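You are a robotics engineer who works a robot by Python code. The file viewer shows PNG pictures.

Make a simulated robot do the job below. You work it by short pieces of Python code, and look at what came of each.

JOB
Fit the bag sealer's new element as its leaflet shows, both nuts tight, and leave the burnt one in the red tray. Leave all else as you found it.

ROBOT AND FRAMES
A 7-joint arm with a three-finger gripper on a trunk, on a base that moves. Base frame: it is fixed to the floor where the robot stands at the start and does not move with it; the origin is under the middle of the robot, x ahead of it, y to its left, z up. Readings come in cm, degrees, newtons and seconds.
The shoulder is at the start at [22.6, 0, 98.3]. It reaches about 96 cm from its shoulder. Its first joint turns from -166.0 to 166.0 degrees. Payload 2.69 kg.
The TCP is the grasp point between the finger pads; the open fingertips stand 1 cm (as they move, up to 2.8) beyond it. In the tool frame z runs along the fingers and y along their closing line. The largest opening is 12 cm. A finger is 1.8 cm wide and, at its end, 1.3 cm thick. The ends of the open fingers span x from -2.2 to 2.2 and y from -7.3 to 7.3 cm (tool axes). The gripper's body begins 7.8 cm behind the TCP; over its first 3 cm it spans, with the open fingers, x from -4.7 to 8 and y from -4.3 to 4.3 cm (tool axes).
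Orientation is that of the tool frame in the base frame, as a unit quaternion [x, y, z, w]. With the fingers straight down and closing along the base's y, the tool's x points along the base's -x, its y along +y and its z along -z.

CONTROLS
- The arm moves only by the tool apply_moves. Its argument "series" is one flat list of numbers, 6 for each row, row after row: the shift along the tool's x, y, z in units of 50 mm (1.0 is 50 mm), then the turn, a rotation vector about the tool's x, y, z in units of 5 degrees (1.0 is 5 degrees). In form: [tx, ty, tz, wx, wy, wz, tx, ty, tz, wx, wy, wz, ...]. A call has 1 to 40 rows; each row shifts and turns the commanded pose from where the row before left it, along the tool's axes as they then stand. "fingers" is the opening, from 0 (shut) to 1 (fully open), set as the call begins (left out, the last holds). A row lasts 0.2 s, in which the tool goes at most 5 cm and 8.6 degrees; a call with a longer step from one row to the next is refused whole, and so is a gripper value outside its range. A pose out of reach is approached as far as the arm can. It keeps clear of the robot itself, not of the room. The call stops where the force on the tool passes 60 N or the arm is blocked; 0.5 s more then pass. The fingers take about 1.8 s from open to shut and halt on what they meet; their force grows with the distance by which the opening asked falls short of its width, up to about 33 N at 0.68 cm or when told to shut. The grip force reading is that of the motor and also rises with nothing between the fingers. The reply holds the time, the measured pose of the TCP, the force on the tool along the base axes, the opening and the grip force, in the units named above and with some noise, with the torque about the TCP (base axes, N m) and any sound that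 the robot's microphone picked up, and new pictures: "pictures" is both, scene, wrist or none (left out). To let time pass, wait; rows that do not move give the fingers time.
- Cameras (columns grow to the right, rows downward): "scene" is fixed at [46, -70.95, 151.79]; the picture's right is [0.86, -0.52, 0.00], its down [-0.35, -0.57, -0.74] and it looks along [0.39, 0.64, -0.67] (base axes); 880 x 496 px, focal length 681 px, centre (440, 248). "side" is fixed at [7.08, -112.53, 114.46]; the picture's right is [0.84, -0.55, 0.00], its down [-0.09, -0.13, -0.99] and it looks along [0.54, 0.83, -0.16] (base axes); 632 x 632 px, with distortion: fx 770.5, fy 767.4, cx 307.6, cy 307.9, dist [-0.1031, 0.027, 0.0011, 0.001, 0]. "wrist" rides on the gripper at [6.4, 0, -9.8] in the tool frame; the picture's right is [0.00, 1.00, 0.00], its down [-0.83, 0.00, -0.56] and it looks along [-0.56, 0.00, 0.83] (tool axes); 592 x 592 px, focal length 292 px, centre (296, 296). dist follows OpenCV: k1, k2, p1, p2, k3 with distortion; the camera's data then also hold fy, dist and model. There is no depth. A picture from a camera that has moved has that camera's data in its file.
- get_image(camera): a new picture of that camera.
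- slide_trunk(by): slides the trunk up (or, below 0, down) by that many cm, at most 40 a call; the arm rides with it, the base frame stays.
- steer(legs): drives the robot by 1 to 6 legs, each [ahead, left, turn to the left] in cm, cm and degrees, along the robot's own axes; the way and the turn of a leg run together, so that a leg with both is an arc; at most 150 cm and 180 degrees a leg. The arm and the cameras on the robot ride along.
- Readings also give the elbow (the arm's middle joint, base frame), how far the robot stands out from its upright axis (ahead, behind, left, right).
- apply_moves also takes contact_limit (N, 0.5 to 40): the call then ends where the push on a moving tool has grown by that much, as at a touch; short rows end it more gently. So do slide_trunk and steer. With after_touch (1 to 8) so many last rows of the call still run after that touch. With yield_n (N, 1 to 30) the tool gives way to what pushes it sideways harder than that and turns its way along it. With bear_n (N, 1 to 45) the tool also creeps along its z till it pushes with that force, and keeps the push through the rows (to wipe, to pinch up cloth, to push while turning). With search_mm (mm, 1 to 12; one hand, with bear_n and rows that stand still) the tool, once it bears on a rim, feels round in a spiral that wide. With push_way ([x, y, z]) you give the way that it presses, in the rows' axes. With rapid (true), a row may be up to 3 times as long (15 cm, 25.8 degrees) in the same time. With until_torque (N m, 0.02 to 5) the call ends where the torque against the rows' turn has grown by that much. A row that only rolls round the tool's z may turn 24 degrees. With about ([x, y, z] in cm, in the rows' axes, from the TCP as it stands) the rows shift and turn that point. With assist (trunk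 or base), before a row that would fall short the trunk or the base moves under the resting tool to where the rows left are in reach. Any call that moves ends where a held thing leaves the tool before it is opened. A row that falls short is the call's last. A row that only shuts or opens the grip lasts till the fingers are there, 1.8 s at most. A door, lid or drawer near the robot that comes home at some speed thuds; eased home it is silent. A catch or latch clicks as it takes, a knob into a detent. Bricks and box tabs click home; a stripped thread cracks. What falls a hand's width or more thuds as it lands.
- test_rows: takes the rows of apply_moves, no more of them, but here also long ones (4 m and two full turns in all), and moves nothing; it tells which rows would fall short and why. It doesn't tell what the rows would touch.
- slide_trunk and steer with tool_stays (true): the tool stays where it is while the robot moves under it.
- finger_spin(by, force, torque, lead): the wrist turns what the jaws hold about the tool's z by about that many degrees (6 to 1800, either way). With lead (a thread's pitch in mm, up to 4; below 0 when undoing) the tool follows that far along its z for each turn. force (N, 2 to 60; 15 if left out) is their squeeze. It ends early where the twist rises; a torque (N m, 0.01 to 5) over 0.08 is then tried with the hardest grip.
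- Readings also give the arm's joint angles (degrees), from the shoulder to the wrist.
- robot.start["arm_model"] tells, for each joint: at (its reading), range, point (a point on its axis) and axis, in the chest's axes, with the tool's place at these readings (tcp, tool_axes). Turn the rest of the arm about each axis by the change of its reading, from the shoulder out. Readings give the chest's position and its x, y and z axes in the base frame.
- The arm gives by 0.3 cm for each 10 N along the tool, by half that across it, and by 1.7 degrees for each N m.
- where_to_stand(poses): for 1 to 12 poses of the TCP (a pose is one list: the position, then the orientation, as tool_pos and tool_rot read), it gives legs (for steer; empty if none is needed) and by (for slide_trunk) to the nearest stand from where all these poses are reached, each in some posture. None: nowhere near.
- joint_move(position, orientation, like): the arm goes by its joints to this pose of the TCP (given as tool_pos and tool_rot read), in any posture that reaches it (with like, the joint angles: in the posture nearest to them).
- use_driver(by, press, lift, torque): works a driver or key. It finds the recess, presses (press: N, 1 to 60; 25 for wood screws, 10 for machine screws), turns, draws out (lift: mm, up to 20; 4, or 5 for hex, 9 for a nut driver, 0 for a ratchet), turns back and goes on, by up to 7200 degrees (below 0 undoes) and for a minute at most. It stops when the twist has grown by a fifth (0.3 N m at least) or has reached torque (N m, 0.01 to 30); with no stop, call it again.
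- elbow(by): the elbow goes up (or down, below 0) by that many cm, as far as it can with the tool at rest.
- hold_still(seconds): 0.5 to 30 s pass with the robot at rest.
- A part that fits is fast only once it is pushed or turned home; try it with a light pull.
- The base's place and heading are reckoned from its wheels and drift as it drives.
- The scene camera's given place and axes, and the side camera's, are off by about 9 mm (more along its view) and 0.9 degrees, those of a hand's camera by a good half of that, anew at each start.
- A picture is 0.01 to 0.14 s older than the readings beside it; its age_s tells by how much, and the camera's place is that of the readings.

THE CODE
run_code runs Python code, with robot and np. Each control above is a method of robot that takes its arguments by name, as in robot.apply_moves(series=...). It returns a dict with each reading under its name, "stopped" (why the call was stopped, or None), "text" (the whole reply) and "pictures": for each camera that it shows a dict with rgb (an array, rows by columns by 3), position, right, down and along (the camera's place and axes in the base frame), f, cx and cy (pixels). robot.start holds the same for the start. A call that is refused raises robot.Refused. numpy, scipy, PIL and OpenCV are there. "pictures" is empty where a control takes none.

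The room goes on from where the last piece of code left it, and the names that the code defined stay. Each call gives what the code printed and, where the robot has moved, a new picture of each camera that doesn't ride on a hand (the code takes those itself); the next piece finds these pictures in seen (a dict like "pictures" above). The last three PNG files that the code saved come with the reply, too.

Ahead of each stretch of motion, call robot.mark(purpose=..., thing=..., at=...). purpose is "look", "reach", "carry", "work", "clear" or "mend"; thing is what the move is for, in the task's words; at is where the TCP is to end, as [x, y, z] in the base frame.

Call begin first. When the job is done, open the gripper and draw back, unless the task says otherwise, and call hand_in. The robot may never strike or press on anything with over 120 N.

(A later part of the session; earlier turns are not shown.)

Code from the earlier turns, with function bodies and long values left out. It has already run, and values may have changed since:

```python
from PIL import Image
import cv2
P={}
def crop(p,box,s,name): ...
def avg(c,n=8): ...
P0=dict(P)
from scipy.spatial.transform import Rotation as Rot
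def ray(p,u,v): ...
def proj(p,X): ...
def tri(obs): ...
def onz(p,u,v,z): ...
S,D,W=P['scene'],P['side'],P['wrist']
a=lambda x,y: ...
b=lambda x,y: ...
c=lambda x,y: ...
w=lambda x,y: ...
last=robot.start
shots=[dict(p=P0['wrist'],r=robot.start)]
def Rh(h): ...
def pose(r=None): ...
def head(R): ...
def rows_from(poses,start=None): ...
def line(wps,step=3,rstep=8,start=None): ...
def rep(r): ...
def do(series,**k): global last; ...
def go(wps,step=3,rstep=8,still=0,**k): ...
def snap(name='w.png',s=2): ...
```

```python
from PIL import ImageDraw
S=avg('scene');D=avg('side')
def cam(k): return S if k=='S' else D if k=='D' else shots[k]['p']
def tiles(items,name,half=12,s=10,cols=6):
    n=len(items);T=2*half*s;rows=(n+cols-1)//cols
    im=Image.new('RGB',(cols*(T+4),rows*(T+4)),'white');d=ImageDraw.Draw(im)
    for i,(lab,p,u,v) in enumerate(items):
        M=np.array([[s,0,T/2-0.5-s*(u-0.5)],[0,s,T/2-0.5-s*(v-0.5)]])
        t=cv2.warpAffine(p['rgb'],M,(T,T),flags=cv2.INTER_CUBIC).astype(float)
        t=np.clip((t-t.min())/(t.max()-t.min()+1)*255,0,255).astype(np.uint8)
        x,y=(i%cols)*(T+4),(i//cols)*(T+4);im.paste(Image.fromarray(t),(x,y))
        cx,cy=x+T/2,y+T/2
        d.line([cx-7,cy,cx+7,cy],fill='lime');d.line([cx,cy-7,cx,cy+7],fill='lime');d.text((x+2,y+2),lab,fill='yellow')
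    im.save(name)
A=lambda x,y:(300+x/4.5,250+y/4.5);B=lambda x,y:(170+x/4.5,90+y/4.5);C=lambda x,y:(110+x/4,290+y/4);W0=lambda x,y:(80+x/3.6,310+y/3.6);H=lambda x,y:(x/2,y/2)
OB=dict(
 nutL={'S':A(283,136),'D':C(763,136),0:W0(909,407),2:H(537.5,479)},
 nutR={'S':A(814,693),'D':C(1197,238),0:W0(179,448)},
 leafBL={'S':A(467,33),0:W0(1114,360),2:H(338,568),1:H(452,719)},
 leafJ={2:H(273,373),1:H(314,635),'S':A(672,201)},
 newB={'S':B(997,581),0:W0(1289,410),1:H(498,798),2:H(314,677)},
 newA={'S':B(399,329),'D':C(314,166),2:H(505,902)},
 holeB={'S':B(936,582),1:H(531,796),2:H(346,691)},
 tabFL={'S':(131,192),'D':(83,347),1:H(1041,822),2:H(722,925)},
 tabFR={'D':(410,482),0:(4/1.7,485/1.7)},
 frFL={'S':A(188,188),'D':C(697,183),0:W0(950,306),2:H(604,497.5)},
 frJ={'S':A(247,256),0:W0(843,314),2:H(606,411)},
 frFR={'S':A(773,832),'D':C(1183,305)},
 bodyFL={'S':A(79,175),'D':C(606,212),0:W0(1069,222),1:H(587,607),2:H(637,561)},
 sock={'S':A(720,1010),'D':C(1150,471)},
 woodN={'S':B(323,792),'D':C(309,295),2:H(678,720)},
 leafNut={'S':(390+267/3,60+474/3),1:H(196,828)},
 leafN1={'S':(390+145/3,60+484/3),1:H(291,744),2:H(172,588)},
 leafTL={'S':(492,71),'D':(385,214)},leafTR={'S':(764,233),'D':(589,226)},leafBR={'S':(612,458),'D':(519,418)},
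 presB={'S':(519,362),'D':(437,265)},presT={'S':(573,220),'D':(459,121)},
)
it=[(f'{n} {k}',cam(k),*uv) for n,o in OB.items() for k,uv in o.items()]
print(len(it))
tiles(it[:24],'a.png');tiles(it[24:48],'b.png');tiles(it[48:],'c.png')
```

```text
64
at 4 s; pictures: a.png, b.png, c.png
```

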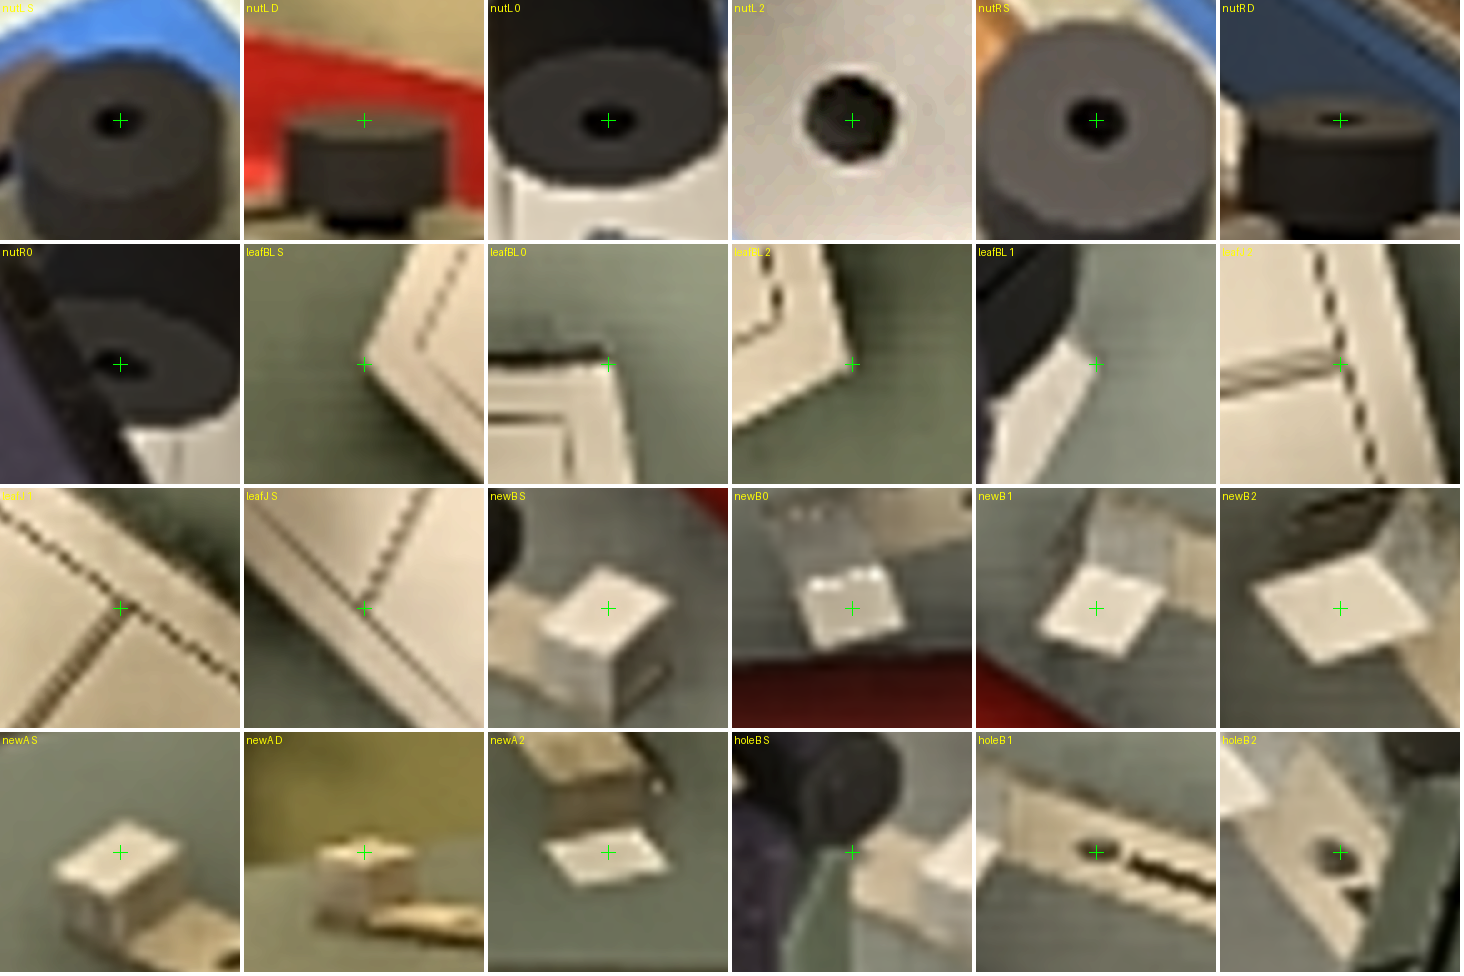

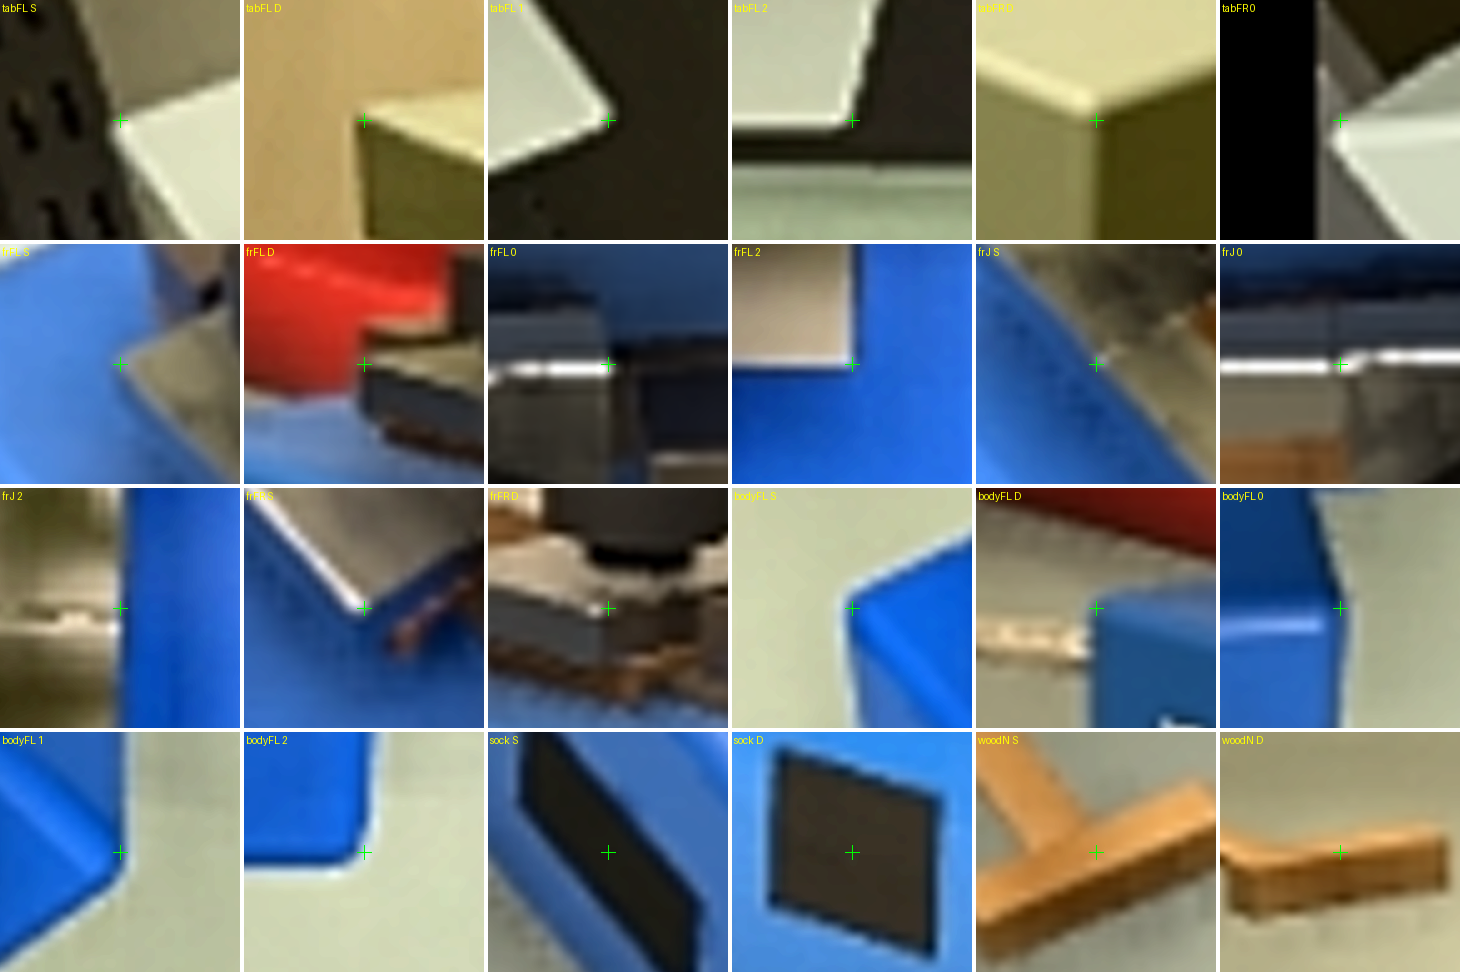

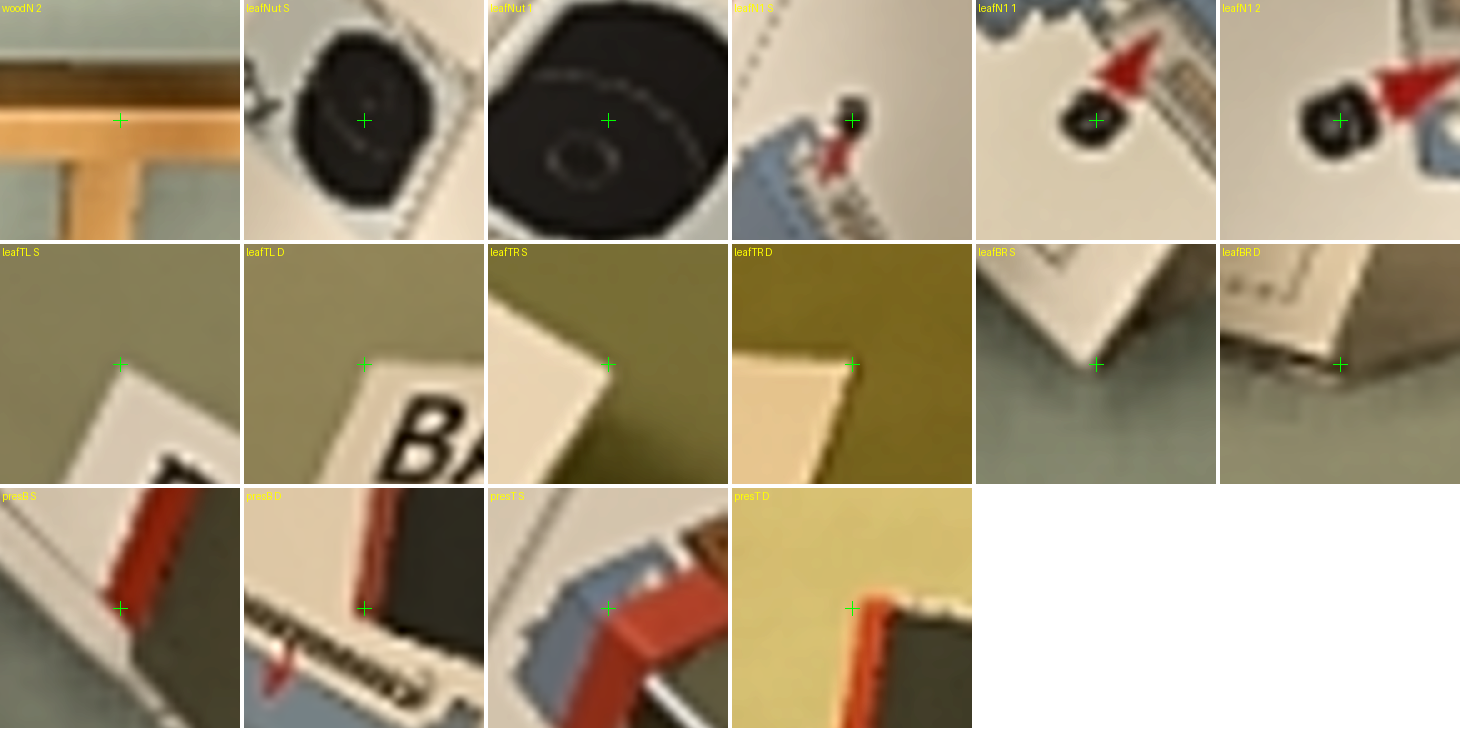

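```python
from scipy.optimize import least_squares
def adj(n,k,du,dv): u,v=OB[n][k];OB[n][k]=(u+du,v+dv)
adj('nutL',2,-.1,-.2);adj('nutR','S',0,.2);adj('leafJ',2,0,.4);adj('leafJ',1,.6,-.3);adj('newB','S',-.3,.4);adj('newB',1,.6,.2);adj('newA','S',-.2,.3);adj('newA',2,-.2,.4)
adj('holeB',1,0,-.3);adj('holeB',2,-.3,.4);adj('tabFL','S',-.8,.3);adj('tabFL','D',-.8,-.9);adj('tabFL',1,.5,0);adj('tabFL',2,0,.9);adj('tabFR','D',-.3,-.8);adj('tabFR',0,-.8,1.5)
adj('frFL',0,0,.5);adj('frFL',2,0,.2);adj('frJ',2,0,1.2);adj('frJ',0,-.5,.3);adj('woodN',2,-1.2,1.4);adj('woodN','D',0,0);adj('leafN1','S',0,-.4);adj('leafN1',1,-.3,-.2)
adj('leafTR','S',.5,.8);adj('leafTL','D',.3,-.6);adj('leafTR','D',.2,-.5);adj('leafBR','S',-.8,.6);adj('leafBR','D',-1,-.4);adj('presB','S',-1.7,-.8);adj('presB','D',-1,.6);adj('presT','S',-.3,.8);adj('presT','D',1,-1)
del OB['bodyFL']
CAL=dict(W=np.zeros(6),S=np.zeros(6),D=np.zeros(6))
def corr(p,d):
    M=np.stack([p['right'],p['down'],p['along']],1);U,_,V=np.linalg.svd(M);M=U@V
    q=dict(p);q['position']=p['position']+M@d[:3];M=M@Rot.from_rotvec(np.radians(d[3:])).as_matrix()
    q['right'],q['down'],q['along']=M.T;return q
def cc(k): return corr(cam(k),CAL[k] if k in('S','D') else CAL['W'])
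PT={}
def bundle(extra=None,show=True):
    names=list(OB);ws=sorted({k for o in OB.values() for k in o if k not in('S','D')})
    X0=[tri([(cc(k),*uv) for k,uv in OB[n].items()])[0] for n in names]
    x0=np.concatenate([CAL['W'],CAL['S'],CAL['D'],np.zeros(6*len(ws)),np.ravel(X0)])
    o=18+6*len(ws)
    def f(x,det=False):
        cs={'S':corr(S,x[6:12]),'D':corr(D,x[12:18])}
        for i,k in enumerate(ws): cs[k]=corr(cam(k),x[:6]+x[18+6*i:24+6*i])
        r=[x[:3]/.35,x[3:6]/.35,x[6:9]/[.6,.6,1.2],x[9:12]/.6,x[12:15]/[.6,.6,1.2],x[15:18]/.6,(x[18:o].reshape(-1,6)/[.03,.03,.03,.06,.06,.06]).ravel()]
        X=dict(zip(names,x[o:].reshape(-1,3)));dd={}
        for k,cm in cs.items():
            ns=[n for n in names if k in OB[n]]
            e=proj(cm,[X[n] for n in ns])-np.array([OB[n][k] for n in ns]);r.append(e.ravel()/.4)
            for n,ee in zip(ns,e): dd.setdefault(n,{})[k]=round(float(np.linalg.norm(ee)),1)
        if extra: r.append(np.array(extra(X,x)))
        return dd if det else np.concatenate(r)
    s=least_squares(f,x0,loss='soft_l1',f_scale=2);x=s.x;sd=np.sqrt(np.diag(np.linalg.inv(s.jac.T@s.jac)))
    CAL.update(W=x[:6],S=x[6:12],D=x[12:18]);PT.update(zip(names,x[o:].reshape(-1,3)));dd=f(x,True)
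    print('cost',s.cost,CAL,'sdW',sd[:6])
    if show:
        for i,k in enumerate(ws): print(k,x[18+6*i:24+6*i])
        for i,n in enumerate(names): print(n,PT[n],sd[o+3*i:o+3*i+3],dd[n])
bundle(lambda X,x:[(X['nutL'][2]-X['nutR'][2])/.03,(X['frFL'][2]-X['frFR'][2])/.03,(X['frFL'][2]-X['frJ'][2])/.03,(X['tabFL'][2]-X['tabFR'][2])/.05,(X['newA'][2]-X['newB'][2])/.03])
for s_ in shots:
    p,R=pose(s_['r']);q=s_['p'];print(R.inv().apply(q['position']-p),R.inv().apply(q['right'])*100,R.inv().apply(q['along'])*100)
```

```text
cost 285.99361774636685 {'W': array([-0.  , -0.23, -0.25, -0.04, -0.31, -0.03]), 'S': array([ 0.32, -0.2 ,  2.62,  0.74,  0.55, -0.94]), 'D': array([-0.26,  0.06,  1.3 , -0.64,  0.21, -0.33])} sdW [0.1  0.21 0.28 0.14 0.14 0.18]
0 [-0.02  0.   -0.   -0.03 -0.03  0.01]
1 [ 0.04  0.    0.02  0.05  0.06 -0.04]
2 [-0.02 -0.01 -0.02 -0.02 -0.04  0.03]
nutL [ 71.23 -13.28  91.93] [0.12 0.1  0.35] {'S': 0.4, 'D': 0.6, 0: 0.2, 2: 0.4}
nutR [ 73.64 -35.82  91.93] [0.16 0.26 0.35] {'S': 0.1, 'D': 0.1, 0: 0.2}
leafBL [82.67 -2.54 82.33] [0.22 0.13 0.41] {'S': 0.3, 0: 0.4, 1: 0.5, 2: 0.2}
leafJ [ 84.01 -13.25  83.08] [0.23 0.14 0.41] {'S': 0.1, 1: 0.1, 2: 0.1}
newB [84.73  5.21 83.28] [0.25 0.16 0.4 ] {'S': 0.4, 0: 0.0, 1: 0.3, 2: 0.3}
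newA [72.03 30.14 83.28] [0.21 0.35 0.4 ] {'S': 0.1, 'D': 0.0, 2: 0.2}
holeB [83.36  7.21 82.39] [0.26 0.26 0.46] {'S': 0.4, 1: 0.2, 2: 0.5}
tabFL [51.26 34.71 81.76] [0.17 0.39 0.39] {'S': 0.3, 'D': 0.1, 1: 0.1, 2: 0.3}
tabFR [ 60.56 -51.52  81.74] [0.17 0.38 0.39] {'D': 0.1, 0: 0.0}
frFL [ 68.77 -12.11  90.25] [0.1  0.08 0.35] {'S': 0.3, 'D': 0.7, 0: 0.4, 2: 0.2}
frJ [ 69.09 -15.3   90.26] [0.1  0.1  0.35] {'S': 0.3, 0: 0.3, 2: 0.1}
frFR [ 71.55 -37.55  90.26] [0.15 0.28 0.35] {'S': 0.3, 'D': 0.4}
sock [ 69.88 -38.21  85.13] [0.15 0.29 0.38] {'S': 0.2, 'D': 0.2}
woodN [61.22  7.21 82.61] [0.1  0.17 0.4 ] {'S': 0.3, 'D': 0.3, 2: 0.2}
leafNut [ 89.54 -11.29  93.18] [0.28 0.16 0.36] {'S': 0.2, 1: 0.1}
leafN1 [83.   -9.84 94.17] [0.28 0.23 0.41] {'S': 6.7, 1: 35.4, 2: 11.8}
leafTL [ 97.45  -0.95 108.04] [0.39 0.27 0.36] {'S': 0.0, 'D': 0.0}
leafTR [101.39 -42.35 108.08] [0.4  0.37 0.35] {'S': 0.0, 'D': 0.0}
leafBR [ 86.55 -43.84  82.4 ] [0.27 0.35 0.4 ] {'S': 0.1, 'D': 0.1}
presB [ 73.67 -40.35 103.57] [0.18 0.31 0.32] {'S': 0.1, 'D': 0.1}
presT [ 74.01 -43.43 121.39] [0.21 0.34 0.34] {'S': 0.0, 'D': 0.0}
[ 6.24 -0.1  -9.74] [  0.83 100.    -0.08] [-55.51   0.52  83.18]
[ 6.52 -0.07 -9.8 ] [  0.37 100.     0.22] [-55.7    0.02  83.06]
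[ 6.51 -0.11 -9.84] [  0.53 100.     0.02] [-55.48   0.28  83.2 ]
at 4 s; pictures: none, as the robot has not moved
```

```python
del OB['leafN1'][1]
EX=lambda X,x:[(X['nutL'][2]-X['nutR'][2])/.03,(X['frFL'][2]-X['frFR'][2])/.03,(X['frFL'][2]-X['frJ'][2])/.03,(X['tabFL'][2]-X['tabFR'][2])/.05,(X['newA'][2]-X['newB'][2])/.03]
bundle(EX)
ang=np.arcsin(0.5555)
MC=np.stack([[0,1,0],[-np.cos(ang),0,-np.sin(ang)],[-np.sin(ang),0,np.cos(ang)]],1);TC=np.array([6.4,0,-9.8])
def campose(q):
    M=np.stack([q['right'],q['down'],q['along']],1);R=Rot.from_matrix(M@MC.T);return q['position']-R.apply(TC),R
tg=[None,(np.array([61,-16,101.5]),Rh(235)),(np.array([69.5,-14.5,101]),Rh(276.4))]
for i,s_ in enumerate(shots):
    p,R=campose(s_['p']);print('cam',p,head(R),np.degrees(R.as_matrix()[:2,2]),s_['r']['robot x, y, heading'],s_['r']['chest position'])
    if i:
        pm,Rm=pose(shots[i-1]['r']);pc,Rc=campose(shots[i-1]['p'])
        pe=pc+Rc.apply(Rm.inv().apply(tg[i][0]-pm));Re=Rc*Rm.inv()*tg[i][1];print(' exp',pe,head(Re),np.degrees(Re.as_matrix()[:2,2]))
```

```text
cost 18.421104416310534 {'W': array([-0.09, -0.31, -0.24,  0.01, -0.29, -0.  ]), 'S': array([ 0.49, -0.35,  2.06,  0.58,  0.56, -0.87]), 'D': array([-0.27,  0.08,  0.39, -0.7 ,  0.27, -0.3 ])} sdW [0.1  0.21 0.28 0.14 0.14 0.18]
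0 [-0.01  0.01 -0.01 -0.03 -0.03 -0.  ]
1 [ 0.02 -0.01  0.01  0.04  0.07 -0.01]
2 [-0.01  0.   -0.01 -0.01 -0.04  0.01]
nutL [ 71.33 -13.31  91.75] [0.11 0.09 0.35] {'S': 0.5, 'D': 0.5, 0: 0.1, 2: 0.2}
nutR [ 73.77 -36.01  91.75] [0.15 0.25 0.35] {'S': 0.2, 'D': 0.1, 0: 0.3}
leafBL [82.84 -2.52 82.07] [0.21 0.13 0.41] {'S': 0.3, 0: 0.3, 1: 0.4, 2: 0.4}
leafJ [ 84.2  -13.29  82.8 ] [0.21 0.14 0.4 ] {'S': 0.1, 1: 0.3, 2: 0.2}
newB [84.91  5.27 83.03] [0.23 0.16 0.4 ] {'S': 0.3, 0: 0.1, 1: 0.2, 2: 0.1}
newA [72.13 30.32 83.03] [0.2  0.33 0.4 ] {'S': 0.2, 'D': 0.0, 2: 0.2}
holeB [83.51  7.24 82.16] [0.24 0.26 0.45] {'S': 0.3, 1: 0.1, 2: 0.3}
tabFL [51.23 34.98 81.49] [0.17 0.37 0.39] {'S': 0.2, 'D': 0.1, 1: 0.1, 2: 0.3}
tabFR [ 60.59 -51.8   81.48] [0.17 0.35 0.38] {'D': 0.1, 0: 0.1}
frFL [ 68.84 -12.13  90.07] [0.1  0.08 0.35] {'S': 0.3, 'D': 0.8, 0: 0.3, 2: 0.3}
frJ [ 69.16 -15.34  90.08] [0.1  0.1  0.35] {'S': 0.2, 0: 0.3, 2: 0.0}
frFR [ 71.65 -37.76  90.08] [0.15 0.26 0.35] {'S': 0.3, 'D': 0.4}
sock [ 69.96 -38.44  84.91] [0.15 0.26 0.38] {'S': 0.2, 'D': 0.2}
woodN [61.25  7.31 82.36] [0.1  0.16 0.39] {'S': 0.2, 'D': 0.3, 2: 0.3}
leafNut [ 89.79 -11.35  92.96] [0.26 0.16 0.36] {'S': 0.0, 1: 0.0}
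leafN1 [87.   -5.4  89.38] [0.29 0.24 0.45] {'S': 0.1, 2: 0.0}
leafTL [ 97.78  -0.93 107.97] [0.37 0.27 0.37] {'S': 0.0, 'D': 0.0}
leafTR [101.77 -42.61 108.02] [0.38 0.35 0.35] {'S': 0.0, 'D': 0.0}
leafBR [ 86.75 -44.15  82.14] [0.25 0.33 0.4 ] {'S': 0.1, 'D': 0.1}
presB [ 73.83 -40.55 103.5 ] [0.18 0.29 0.33] {'S': 0.1, 'D': 0.1}
presT [ 74.22 -43.61 121.47] [0.2  0.32 0.33] {'S': 0.0, 'D': 0.0}
cam [ 49.19 -17.13 100.52] 180.36245641058508 [-0.03  0.04] [-0.26, 0.09, 0.1] [12.59, 0.02, 98.4]
cam [ 61.21 -16.13 101.54] 235.23455021756348 [-0.05  0.16] [-0.26, 0.09, 0.1] [12.6, 0.02, 98.39]
 exp [ 61.15 -15.94 101.43] 235.47702965092387 [-0.03  0.04]
cam [ 69.41 -14.67 100.89] 276.79153315052883 [-0.21 -0.3 ] [-0.26, 0.09, 0.1] [12.61, 0.02, 98.38]
 exp [ 69.5  -14.59 101.04] 276.6083080244596 [0.16 0.01]
at 4 s; pictures: none, as the robot has not moved
```

```python
crop(S,(270,70,420,290),5,'a.png')
crop(D,(240,80,360,300),5,'b.png')
FP=[(0,272/1.7,457/1.7),(0,289/1.7,513/1.7),(0,765/1.7,412/1.7),(0,744/1.7,475/1.7),(0,735/1.7,502/1.7),(0,719/1.7,551/1.7),
    (2,503/2,503/2),(2,510/2,561/2),(2,702/2,451/2),(2,694/2,518/2),(2,691/2,551/2),(2,685/2,603/2)]
tiles([(str(i),cam(k),u,v) for i,(k,u,v) in enumerate(FP)],'c.png')
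```

```text
at 4 s; pictures: a.png, b.png, c.png
```

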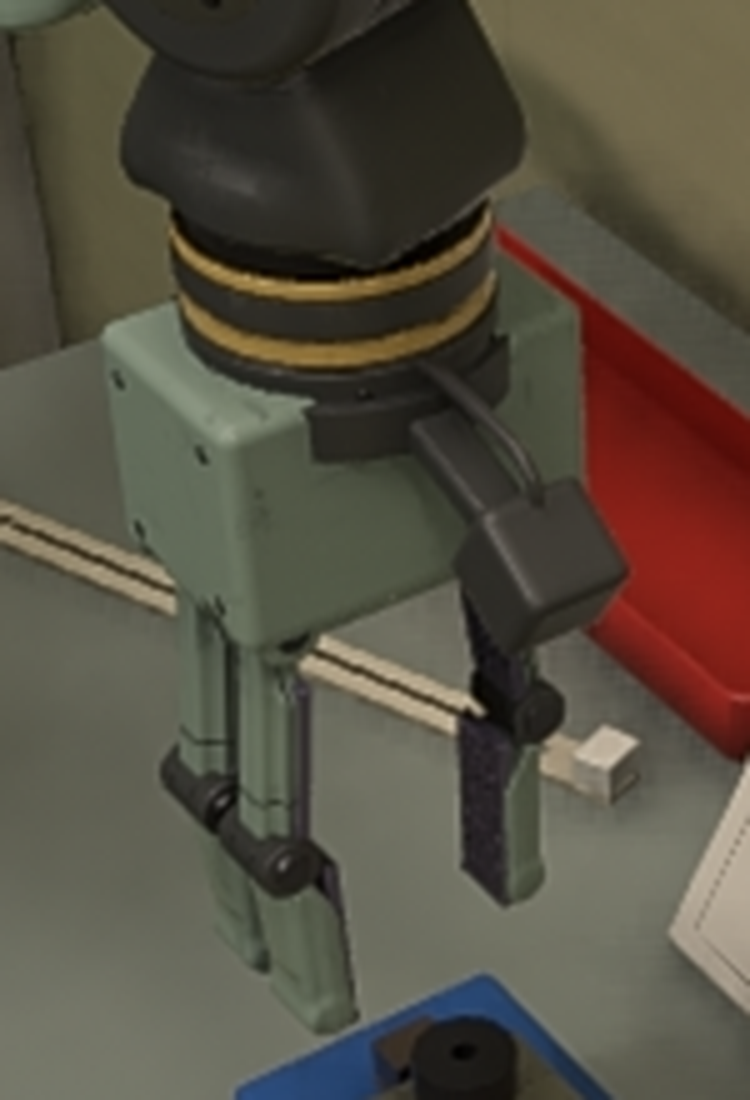

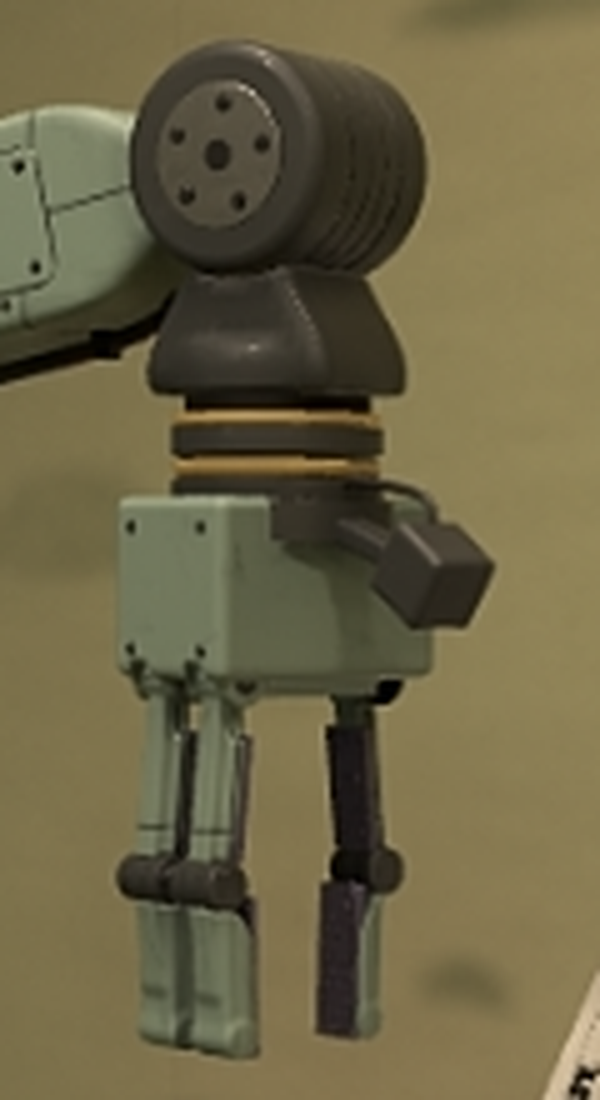

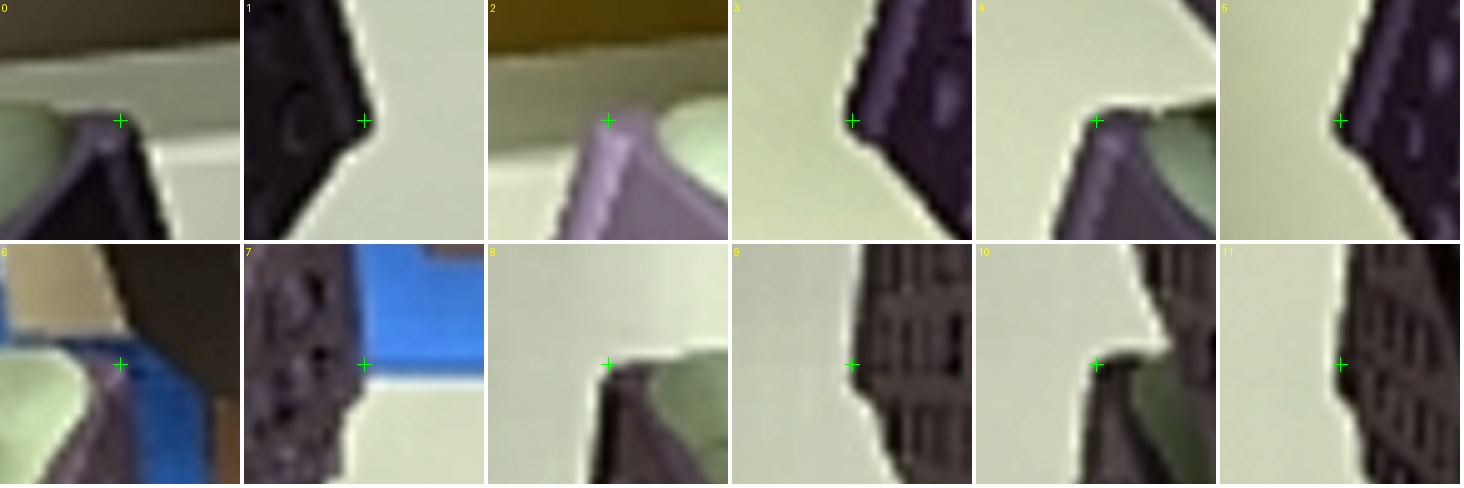

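```python
dF=[(.9,-.9),(1.6,1.3),(-1.2,-.7),(-1.3,1.1),(-.6,-1.1),(-1.4,1.4),(.6,-1),(.1,1.9),(-.7,-.1),(-.5,2),(-.7,-.7),(-.7,2.3)]
FPX=np.array([(u+d[0],v+d[1]) for (k,u,v),d in zip(FP,dF)])
WT=dict(position=TC,right=MC[:,0],down=MC[:,1],along=MC[:,2],f=291.9,cx=296.,cy=296.)
def fingers3(w,z,hw=.9,c=1.3): return np.array([[hw,-w/2,z],[-hw,-w/2,z],[c+hw,w/2,z],[c-hw,w/2,z],[-c+hw,w/2,z],[-c-hw,w/2,z]])
def ff(x):
    cm=corr(WT,x[:6]);X=np.vstack([fingers3(11.98+x[10],x[6],x[8],x[9]),fingers3(4.58+x[10],x[7],x[8],x[9])])
    return np.concatenate([(proj(cm,X)-FPX).ravel()/.4,x[:3]/.35,(x[3:6]-CAL['W'][3:])/.15,[(x[6]-1)/.04,(x[8]-.9)/.05,(x[9]-1.3)/.05,x[10]/.1]])
s=least_squares(ff,np.r_[CAL['W'],1,2.7,.9,1.3,0]);print(s.x,s.cost,s.fun);print(np.sqrt(np.diag(np.linalg.inv(s.jac.T@s.jac))))
p,R=campose(cam(2))
for n,(sa,sb) in dict(c1=((228,440),(220,500)),c2=((103,332),(119,500)),c3=((255,650),(222,678)),tip=((507,905),(350,1037)),tip2=((463,866),(316,1032)),scr=((202,454),(201,527)),scr2=((119,380),(130,526)),scr3=((221,606),(200,651)),scr4=((140,532),(130,649))).items():
    X,e=tri([(cc('S'),270+sa[0]/5,70+sa[1]/5),(cc('D'),240+sb[0]/5,80+sb[1]/5)]);print(n,R.inv().apply(X-p),e)
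```

```text
[-0.12 -0.28 -0.54 -0.05 -0.24 -0.28  1.    2.82  0.91  1.29  0.01] 9.172137872283265 [ 0.54  0.75 -1.2  -0.52 -1.14 -0.46 -0.32 -0.57  0.1   0.63  1.31  0.2   0.48  0.25  0.18  1.49  0.08 -0.47 -0.18  0.14  0.46 -1.25 -0.07 -0.15
 -0.34 -0.8  -1.55 -0.43  0.36 -1.84  0.1   0.27 -0.25  0.14]
[0.04 0.04 0.05 0.14 0.14 0.06 0.04 0.05 0.01 0.01 0.03]
c1 [  2.2    3.99 -13.12] [0.05 0.05]
c2 [ -2.58   4.04 -13.13] [0.02 0.02]
c3 [ 2.13  3.89 -8.02] [0.01 0.01]
tip [ 0.57 -2.47  3.18] [0.08 0.08]
tip2 [-1.16 -2.46  3.19] [0. 0.]
scr [  1.35   4.09 -12.37] [0.02 0.02]
scr2 [ -1.95   4.12 -12.37] [0.01 0.01]
scr3 [ 1.4   4.14 -8.79] [0. 0.]
scr4 [-1.89  4.17 -8.75] [0.01 0.01]
at 4 s; pictures: none, as the robot has not moved
```

```python
FX=np.vstack([fingers3(11.99,1.0,.91,1.29),fingers3(4.59,2.81,.91,1.29)])
def EX2(X,x): return list(EX(X,x))+list((proj(corr(WT,x[:6]),FX)-FPX).ravel()/.5)
bundle(EX2)
d=PT['nutR']-PT['nutL'];print(np.linalg.norm(d),np.degrees(np.arctan2(d[1],d[0]))%360)
c2=cc(2);z=PT['nutL'][2]
print('nut dia',np.linalg.norm(onz(c2,250,239,z)-onz(c2,287.5,239,z)),onz(c2,*OB['nutL'][2],z))
z=PT['frFL'][2];print('frame w',np.linalg.norm(onz(c2,236,205.7,z)-onz(c2,303,206.7,z)),'window',np.linalg.norm(onz(c2,254.5,205.7,z)-onz(c2,285,206,z)))
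a1,a2=onz(c2,*H(604,497.5),z),onz(c2,*H(616.5,1),z);print(np.degrees(np.arctan2(*(a2-a1)[1::-1]))%360)
crop(D,(385,335,440,385),20,'a.png')
print([ (dz,proj(cc('D'),PT['nutR']-[0,0,dz])[0][1].round(1)) for dz in (0,1,1.2,1.7,2.5,3)])
```

```text
cost 26.39440253316934 {'W': array([-0.12, -0.28, -0.54, -0.04, -0.23, -0.22]), 'S': array([ 0.77, -0.45,  1.47,  0.63,  0.43, -1.04]), 'D': array([ 0.19, -0.02, -0.34, -0.66,  0.07, -0.37])} sdW [0.03 0.03 0.02 0.13 0.1  0.08]
0 [-0.04  0.   -0.   -0.03 -0.08  0.04]
1 [ 0.02 -0.01  0.01  0.03  0.08 -0.  ]
2 [-0.02  0.02  0.   -0.01 -0.05  0.01]
nutL [ 71.37 -13.32  91.92] [0.05 0.05 0.09] {'S': 0.5, 'D': 0.5, 0: 0.2, 2: 0.4}
nutR [ 73.91 -36.16  91.91] [0.08 0.07 0.1 ] {'S': 0.1, 'D': 0.1, 0: 0.2}
leafBL [82.93 -2.43 82.19] [0.11 0.11 0.17] {'S': 0.3, 0: 0.4, 1: 0.4, 2: 0.4}
leafJ [ 84.34 -13.26  82.93] [0.11 0.07 0.17] {'S': 0.1, 1: 0.3, 2: 0.2}
newB [84.98  5.42 83.16] [0.12 0.13 0.16] {'S': 0.3, 0: 0.1, 1: 0.2, 2: 0.1}
newA [72.03 30.59 83.16] [0.11 0.23 0.16] {'S': 0.1, 'D': 0.0, 2: 0.1}
holeB [83.57  7.41 82.27] [0.16 0.24 0.26] {'S': 0.3, 1: 0.1, 2: 0.3}
tabFL [50.99 35.17 81.6 ] [0.12 0.24 0.14] {'S': 0.2, 'D': 0.1, 1: 0.1, 2: 0.3}
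tabFR [ 60.7  -52.12  81.59] [0.09 0.12 0.13] {'D': 0.2, 0: 0.1}
frFL [ 68.88 -12.15  90.22] [0.05 0.05 0.09] {'S': 0.3, 'D': 0.8, 0: 0.5, 2: 0.3}
frJ [ 69.21 -15.38  90.23] [0.05 0.04 0.09] {'S': 0.2, 0: 0.4, 2: 0.1}
frFR [ 71.79 -37.92  90.23] [0.08 0.09 0.09] {'S': 0.3, 'D': 0.4}
sock [ 70.1  -38.61  85.03] [0.09 0.11 0.13] {'S': 0.2, 'D': 0.2}
woodN [61.17  7.38 82.47] [0.08 0.14 0.15] {'S': 0.3, 'D': 0.3, 2: 0.2}
leafNut [ 89.94 -11.29  93.16] [0.15 0.09 0.12] {'S': 0.0, 1: 0.0}
leafN1 [87.1  -5.33 89.57] [0.21 0.22 0.27] {'S': 0.1, 2: 0.0}
leafTL [ 97.92  -0.79 108.26] [0.22 0.24 0.15] {'S': 0.0, 'D': 0.0}
leafTR [102.09 -42.7  108.31] [0.23 0.14 0.14] {'S': 0.0, 'D': 0.0}
leafBR [ 87.01 -44.29  82.26] [0.14 0.14 0.15] {'S': 0.1, 'D': 0.1}
presB [ 73.98 -40.73 103.73] [0.11 0.11 0.1 ] {'S': 0.1, 'D': 0.1}
presT [ 74.36 -43.82 121.81] [0.15 0.13 0.12] {'S': 0.0, 'D': 0.0}
22.972130574761195 276.34953846136364
nut dia 2.606163634134557 [ 71.35 -13.39  91.92]
frame w 4.753830820704965 window 2.1630540152929942
276.16376348729267
[(0, np.float64(349.6)), (1, np.float64(356.8)), (1.2, np.float64(358.2)), (1.7, np.float64(361.9)), (2.5, np.float64(367.6)), (3, np.float64(371.2))]
at 4 s; pictures: a.png
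```

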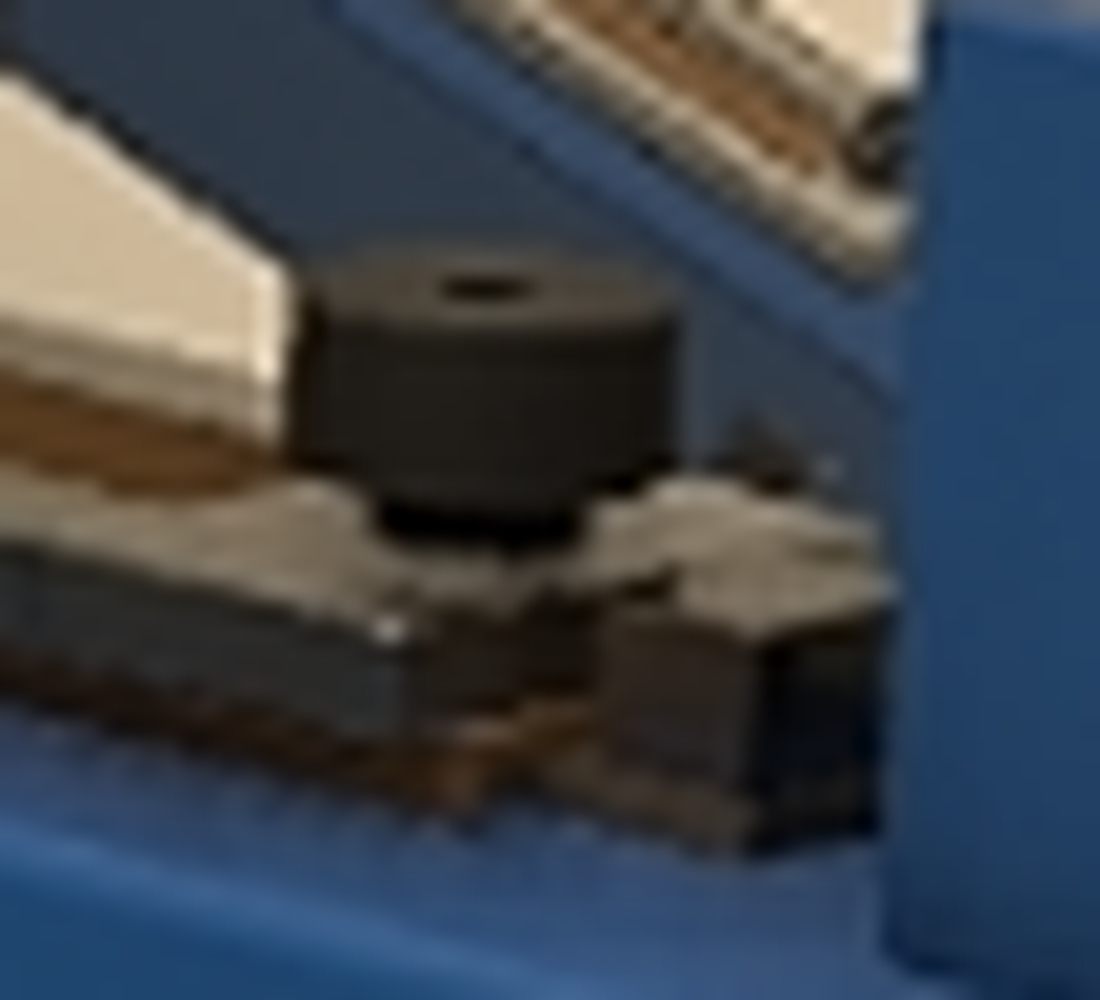

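```python
HS=276.3
WTc=corr(WT,CAL['W'])
# running estimate of the commanded pose
def chain():
    p,R=np.array([49.1,-17.1,100.56]),Rh(180.1)
    for i in (1,2):
        pm,Rm=pose(shots[i-1]['r']);p=p+R.apply(Rm.inv().apply(tg[i][0]-pm));R=R*Rm.inv()*tg[i][1];print(p,head(R),np.degrees(R.as_matrix()[:2,2]))
    return p,R
chain()
def est():
    p,R=pose();q=robot.get_image(camera='wrist')['pictures']['wrist'];p2,R2=campose(q)
    return (p+p2)/2,R*Rot.from_rotvec((R.inv()*R2).as_rotvec()/2)
CMD=est()
def go(wps,step=3,rstep=8,still=0,start=None,**k):
    global CMD
    st=start or CMD
    L=line(wps,step,rstep,st);r=do(rows_from(L,st)+[0.]*6*still,**k)
    CMD=L[-1] if not r['stopped'] else est()
    p,R=campose(robot.get_image(camera='wrist')['pictures']['wrist']);print('   cam',p,'%.2f'%head(R),np.degrees(R.as_matrix()[:2,2]),'cmd',CMD[0]);return r
def blob(p,u,v,r=7,dark=True):
    g=p['rgb'].astype(float).mean(2)
    for _ in range(3):
        x0,y0=int(u-r-1),int(v-r-1);t=g[max(y0,0):y0+2*r+3,x0:x0+2*r+3];yy,xx=np.mgrid[max(y0,0):y0+2*r+3,x0:x0+2*r+3]+.5
        rr=np.hypot(xx-u,yy-v);bg=np.median(t[(rr>r-1.2)&(rr<=r)]);wv=(bg-t if dark else t-bg)*(rr<=r);m=np.percentile(wv,92)
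        wv=np.clip((wv/m-.25)*2,0,1);u,v=(wv*xx).sum()/wv.sum(),(wv*yy).sum()/wv.sum()
    return u,v
robot.mark(purpose='reach',thing='left nut',at=[71.35,-13.38,93.5])
go([([70.9,-13.65,98.2],Rh(HS)),([71.33,-13.36,95.8],Rh(HS)),([71.33,-13.36,93.5],Rh(HS),1.2)],step=3.5,fingers=0.34)
p=snap('a.png');uv=proj(WTc,[0,0,93.5-91.92])[0];b_=blob(p,*uv,r=12);print(uv,b_,onz(WTc,*b_,93.5-91.92))
```

```text
[ 61.07 -15.97 101.48] 235.21459152082895 [0. 0.]
[ 69.35 -14.43 100.98] 276.5881839800437 [ 0.21 -0.15]
t 4.7 pos [ 71.43 -13.31  93.6 ] head 276.00 tilt [0.31 0.34] F [-0.6, 0.0, 0.0] T [0.0, -0.02, -0.03] w 4.06 gf 0.2 J [-35.6, 111.9, 81.9, 95.1, 67.8, 95.7, 21.9] stop None
   > joints allow a turn about the tool's z of: [150.0, -200.0]
   cam [ 71.42 -13.38  93.47] 276.28 [0.4  0.42] cmd [ 71.33 -13.36  93.5 ]
shot 3
[299.86 280.21] (np.float64(301.8870465803486), np.float64(281.7134016645016)) [-0.08  0.1   1.58]
at 5 s; pictures: scene, side, a.png
```

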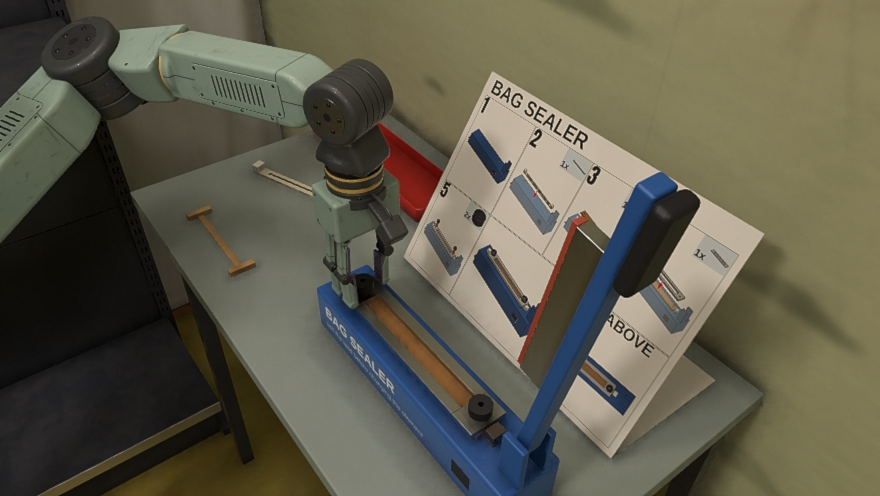

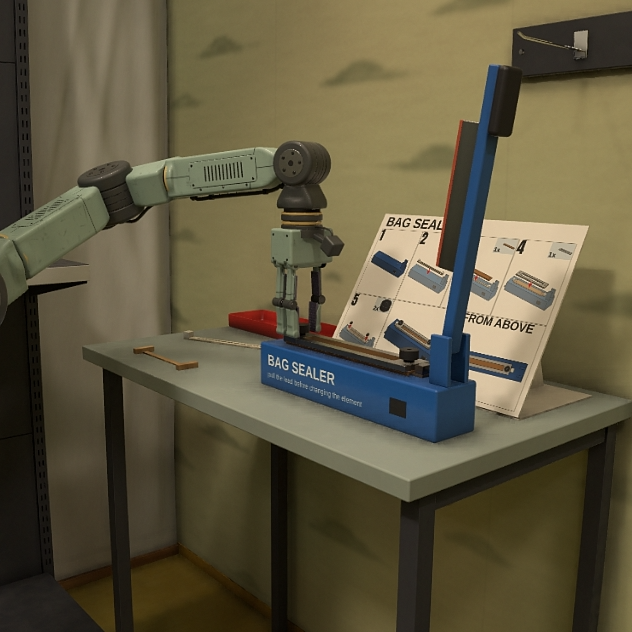

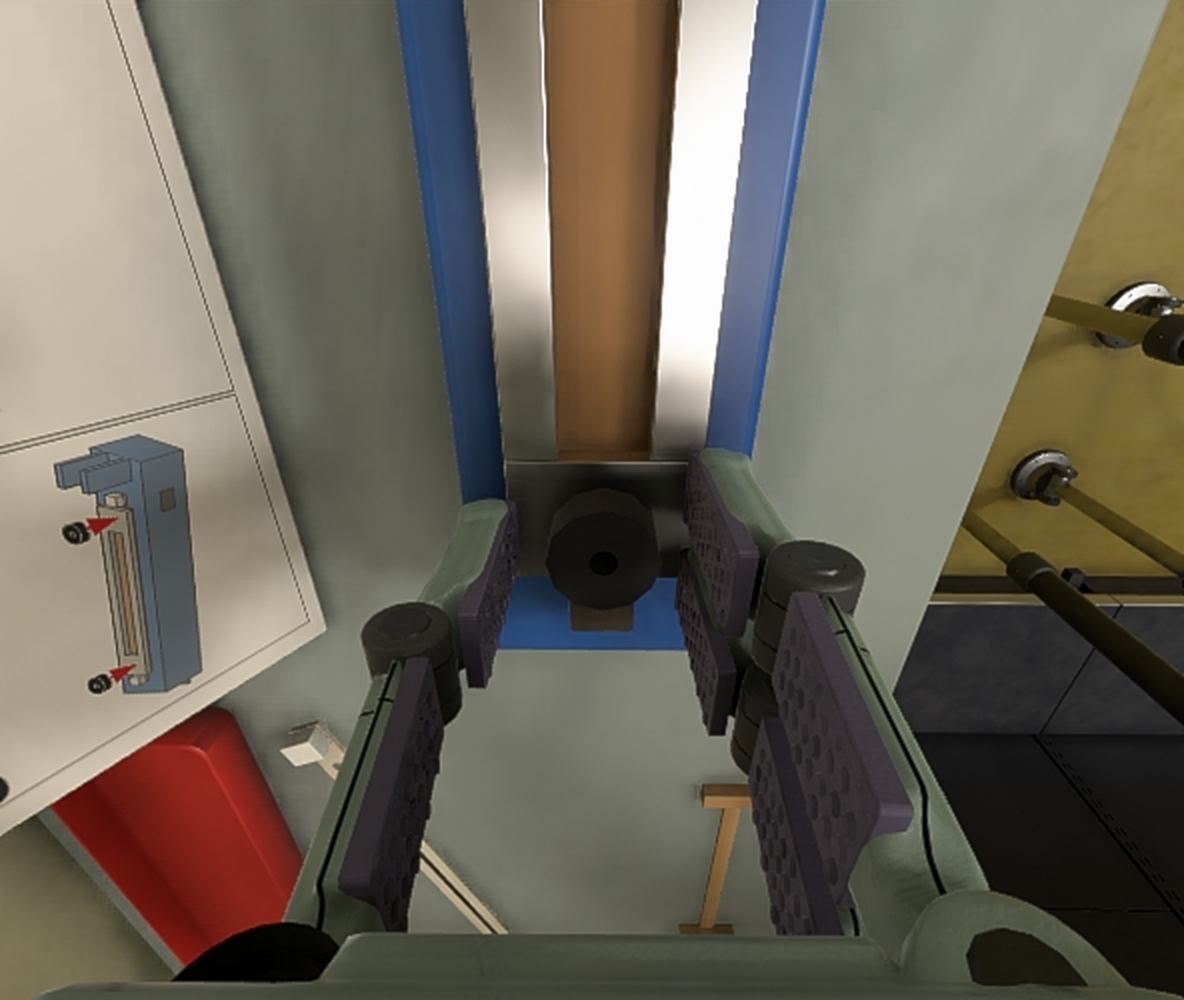

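```python
e=est()
tgt=e[0]+e[1].apply([-0.08,0.09,0]);print(tgt)
go([(tgt,Rh(HS))],start=e,fingers=0.195,still=2)
p=snap('a.png');b_=blob(p,*uv,r=12);print(uv,b_,onz(WTc,*b_,93.5-91.92))
robot.mark(purpose='work',thing='left nut',at=[71.3,-13.3,94.1])
last=robot.finger_spin(by=-720,lead=-1.0,torque=0.8);rep(last)
p=snap('b.png');b_=blob(p,*uv,r=12);print(uv,b_,onz(WTc,*b_,93.5-91.92))
```

```text
[ 71.33 -13.27  93.54]
t 5.4 pos [ 71.24 -13.34  93.58] head 276.00 tilt [ 0.25 -0.07] F [2.5, 0.5, -0.1] T [-0.04, -0.07, -0.06] w 2.61 gf 6.8 J [-35.9, 111.7, 81.7, 95.2, 67.6, 95.6, 22.0] stop None
   > mean force: [1.44, 0.1, 0.36]
   > joints allow a turn about the tool's z of: [150.0, -200.0]
   cam [ 71.48 -13.3   93.55] 276.25 [ 0.21 -0.07] cmd [ 71.33 -13.27  93.54]
shot 4
[299.86 280.21] (np.float64(301.0227989073335), np.float64(279.93664635427615)) [0.02 0.05 1.58]
t 30.2 pos [ 71.11 -13.37  93.91] head 96.64 tilt [ 1.07 -0.18] F [0.4, 0.1, 0.8] T [-0.01, 0.0, 0.0] w 3.83 gf 0.1 J [-37.2, 123.7, 91.6, 96.1, 57.4, 84.4, -153.7] stop None
   > mean force: [-0.5, 0.09, -1.53]
   > fingers rolled: -720.0
   > strokes: 5
shot 5
[299.86 280.21] (np.float64(301.1454702524038), np.float64(280.17972506009613)) [0.   0.06 1.58]
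at 30 s; pictures: scene, side, a.png, b.png
```

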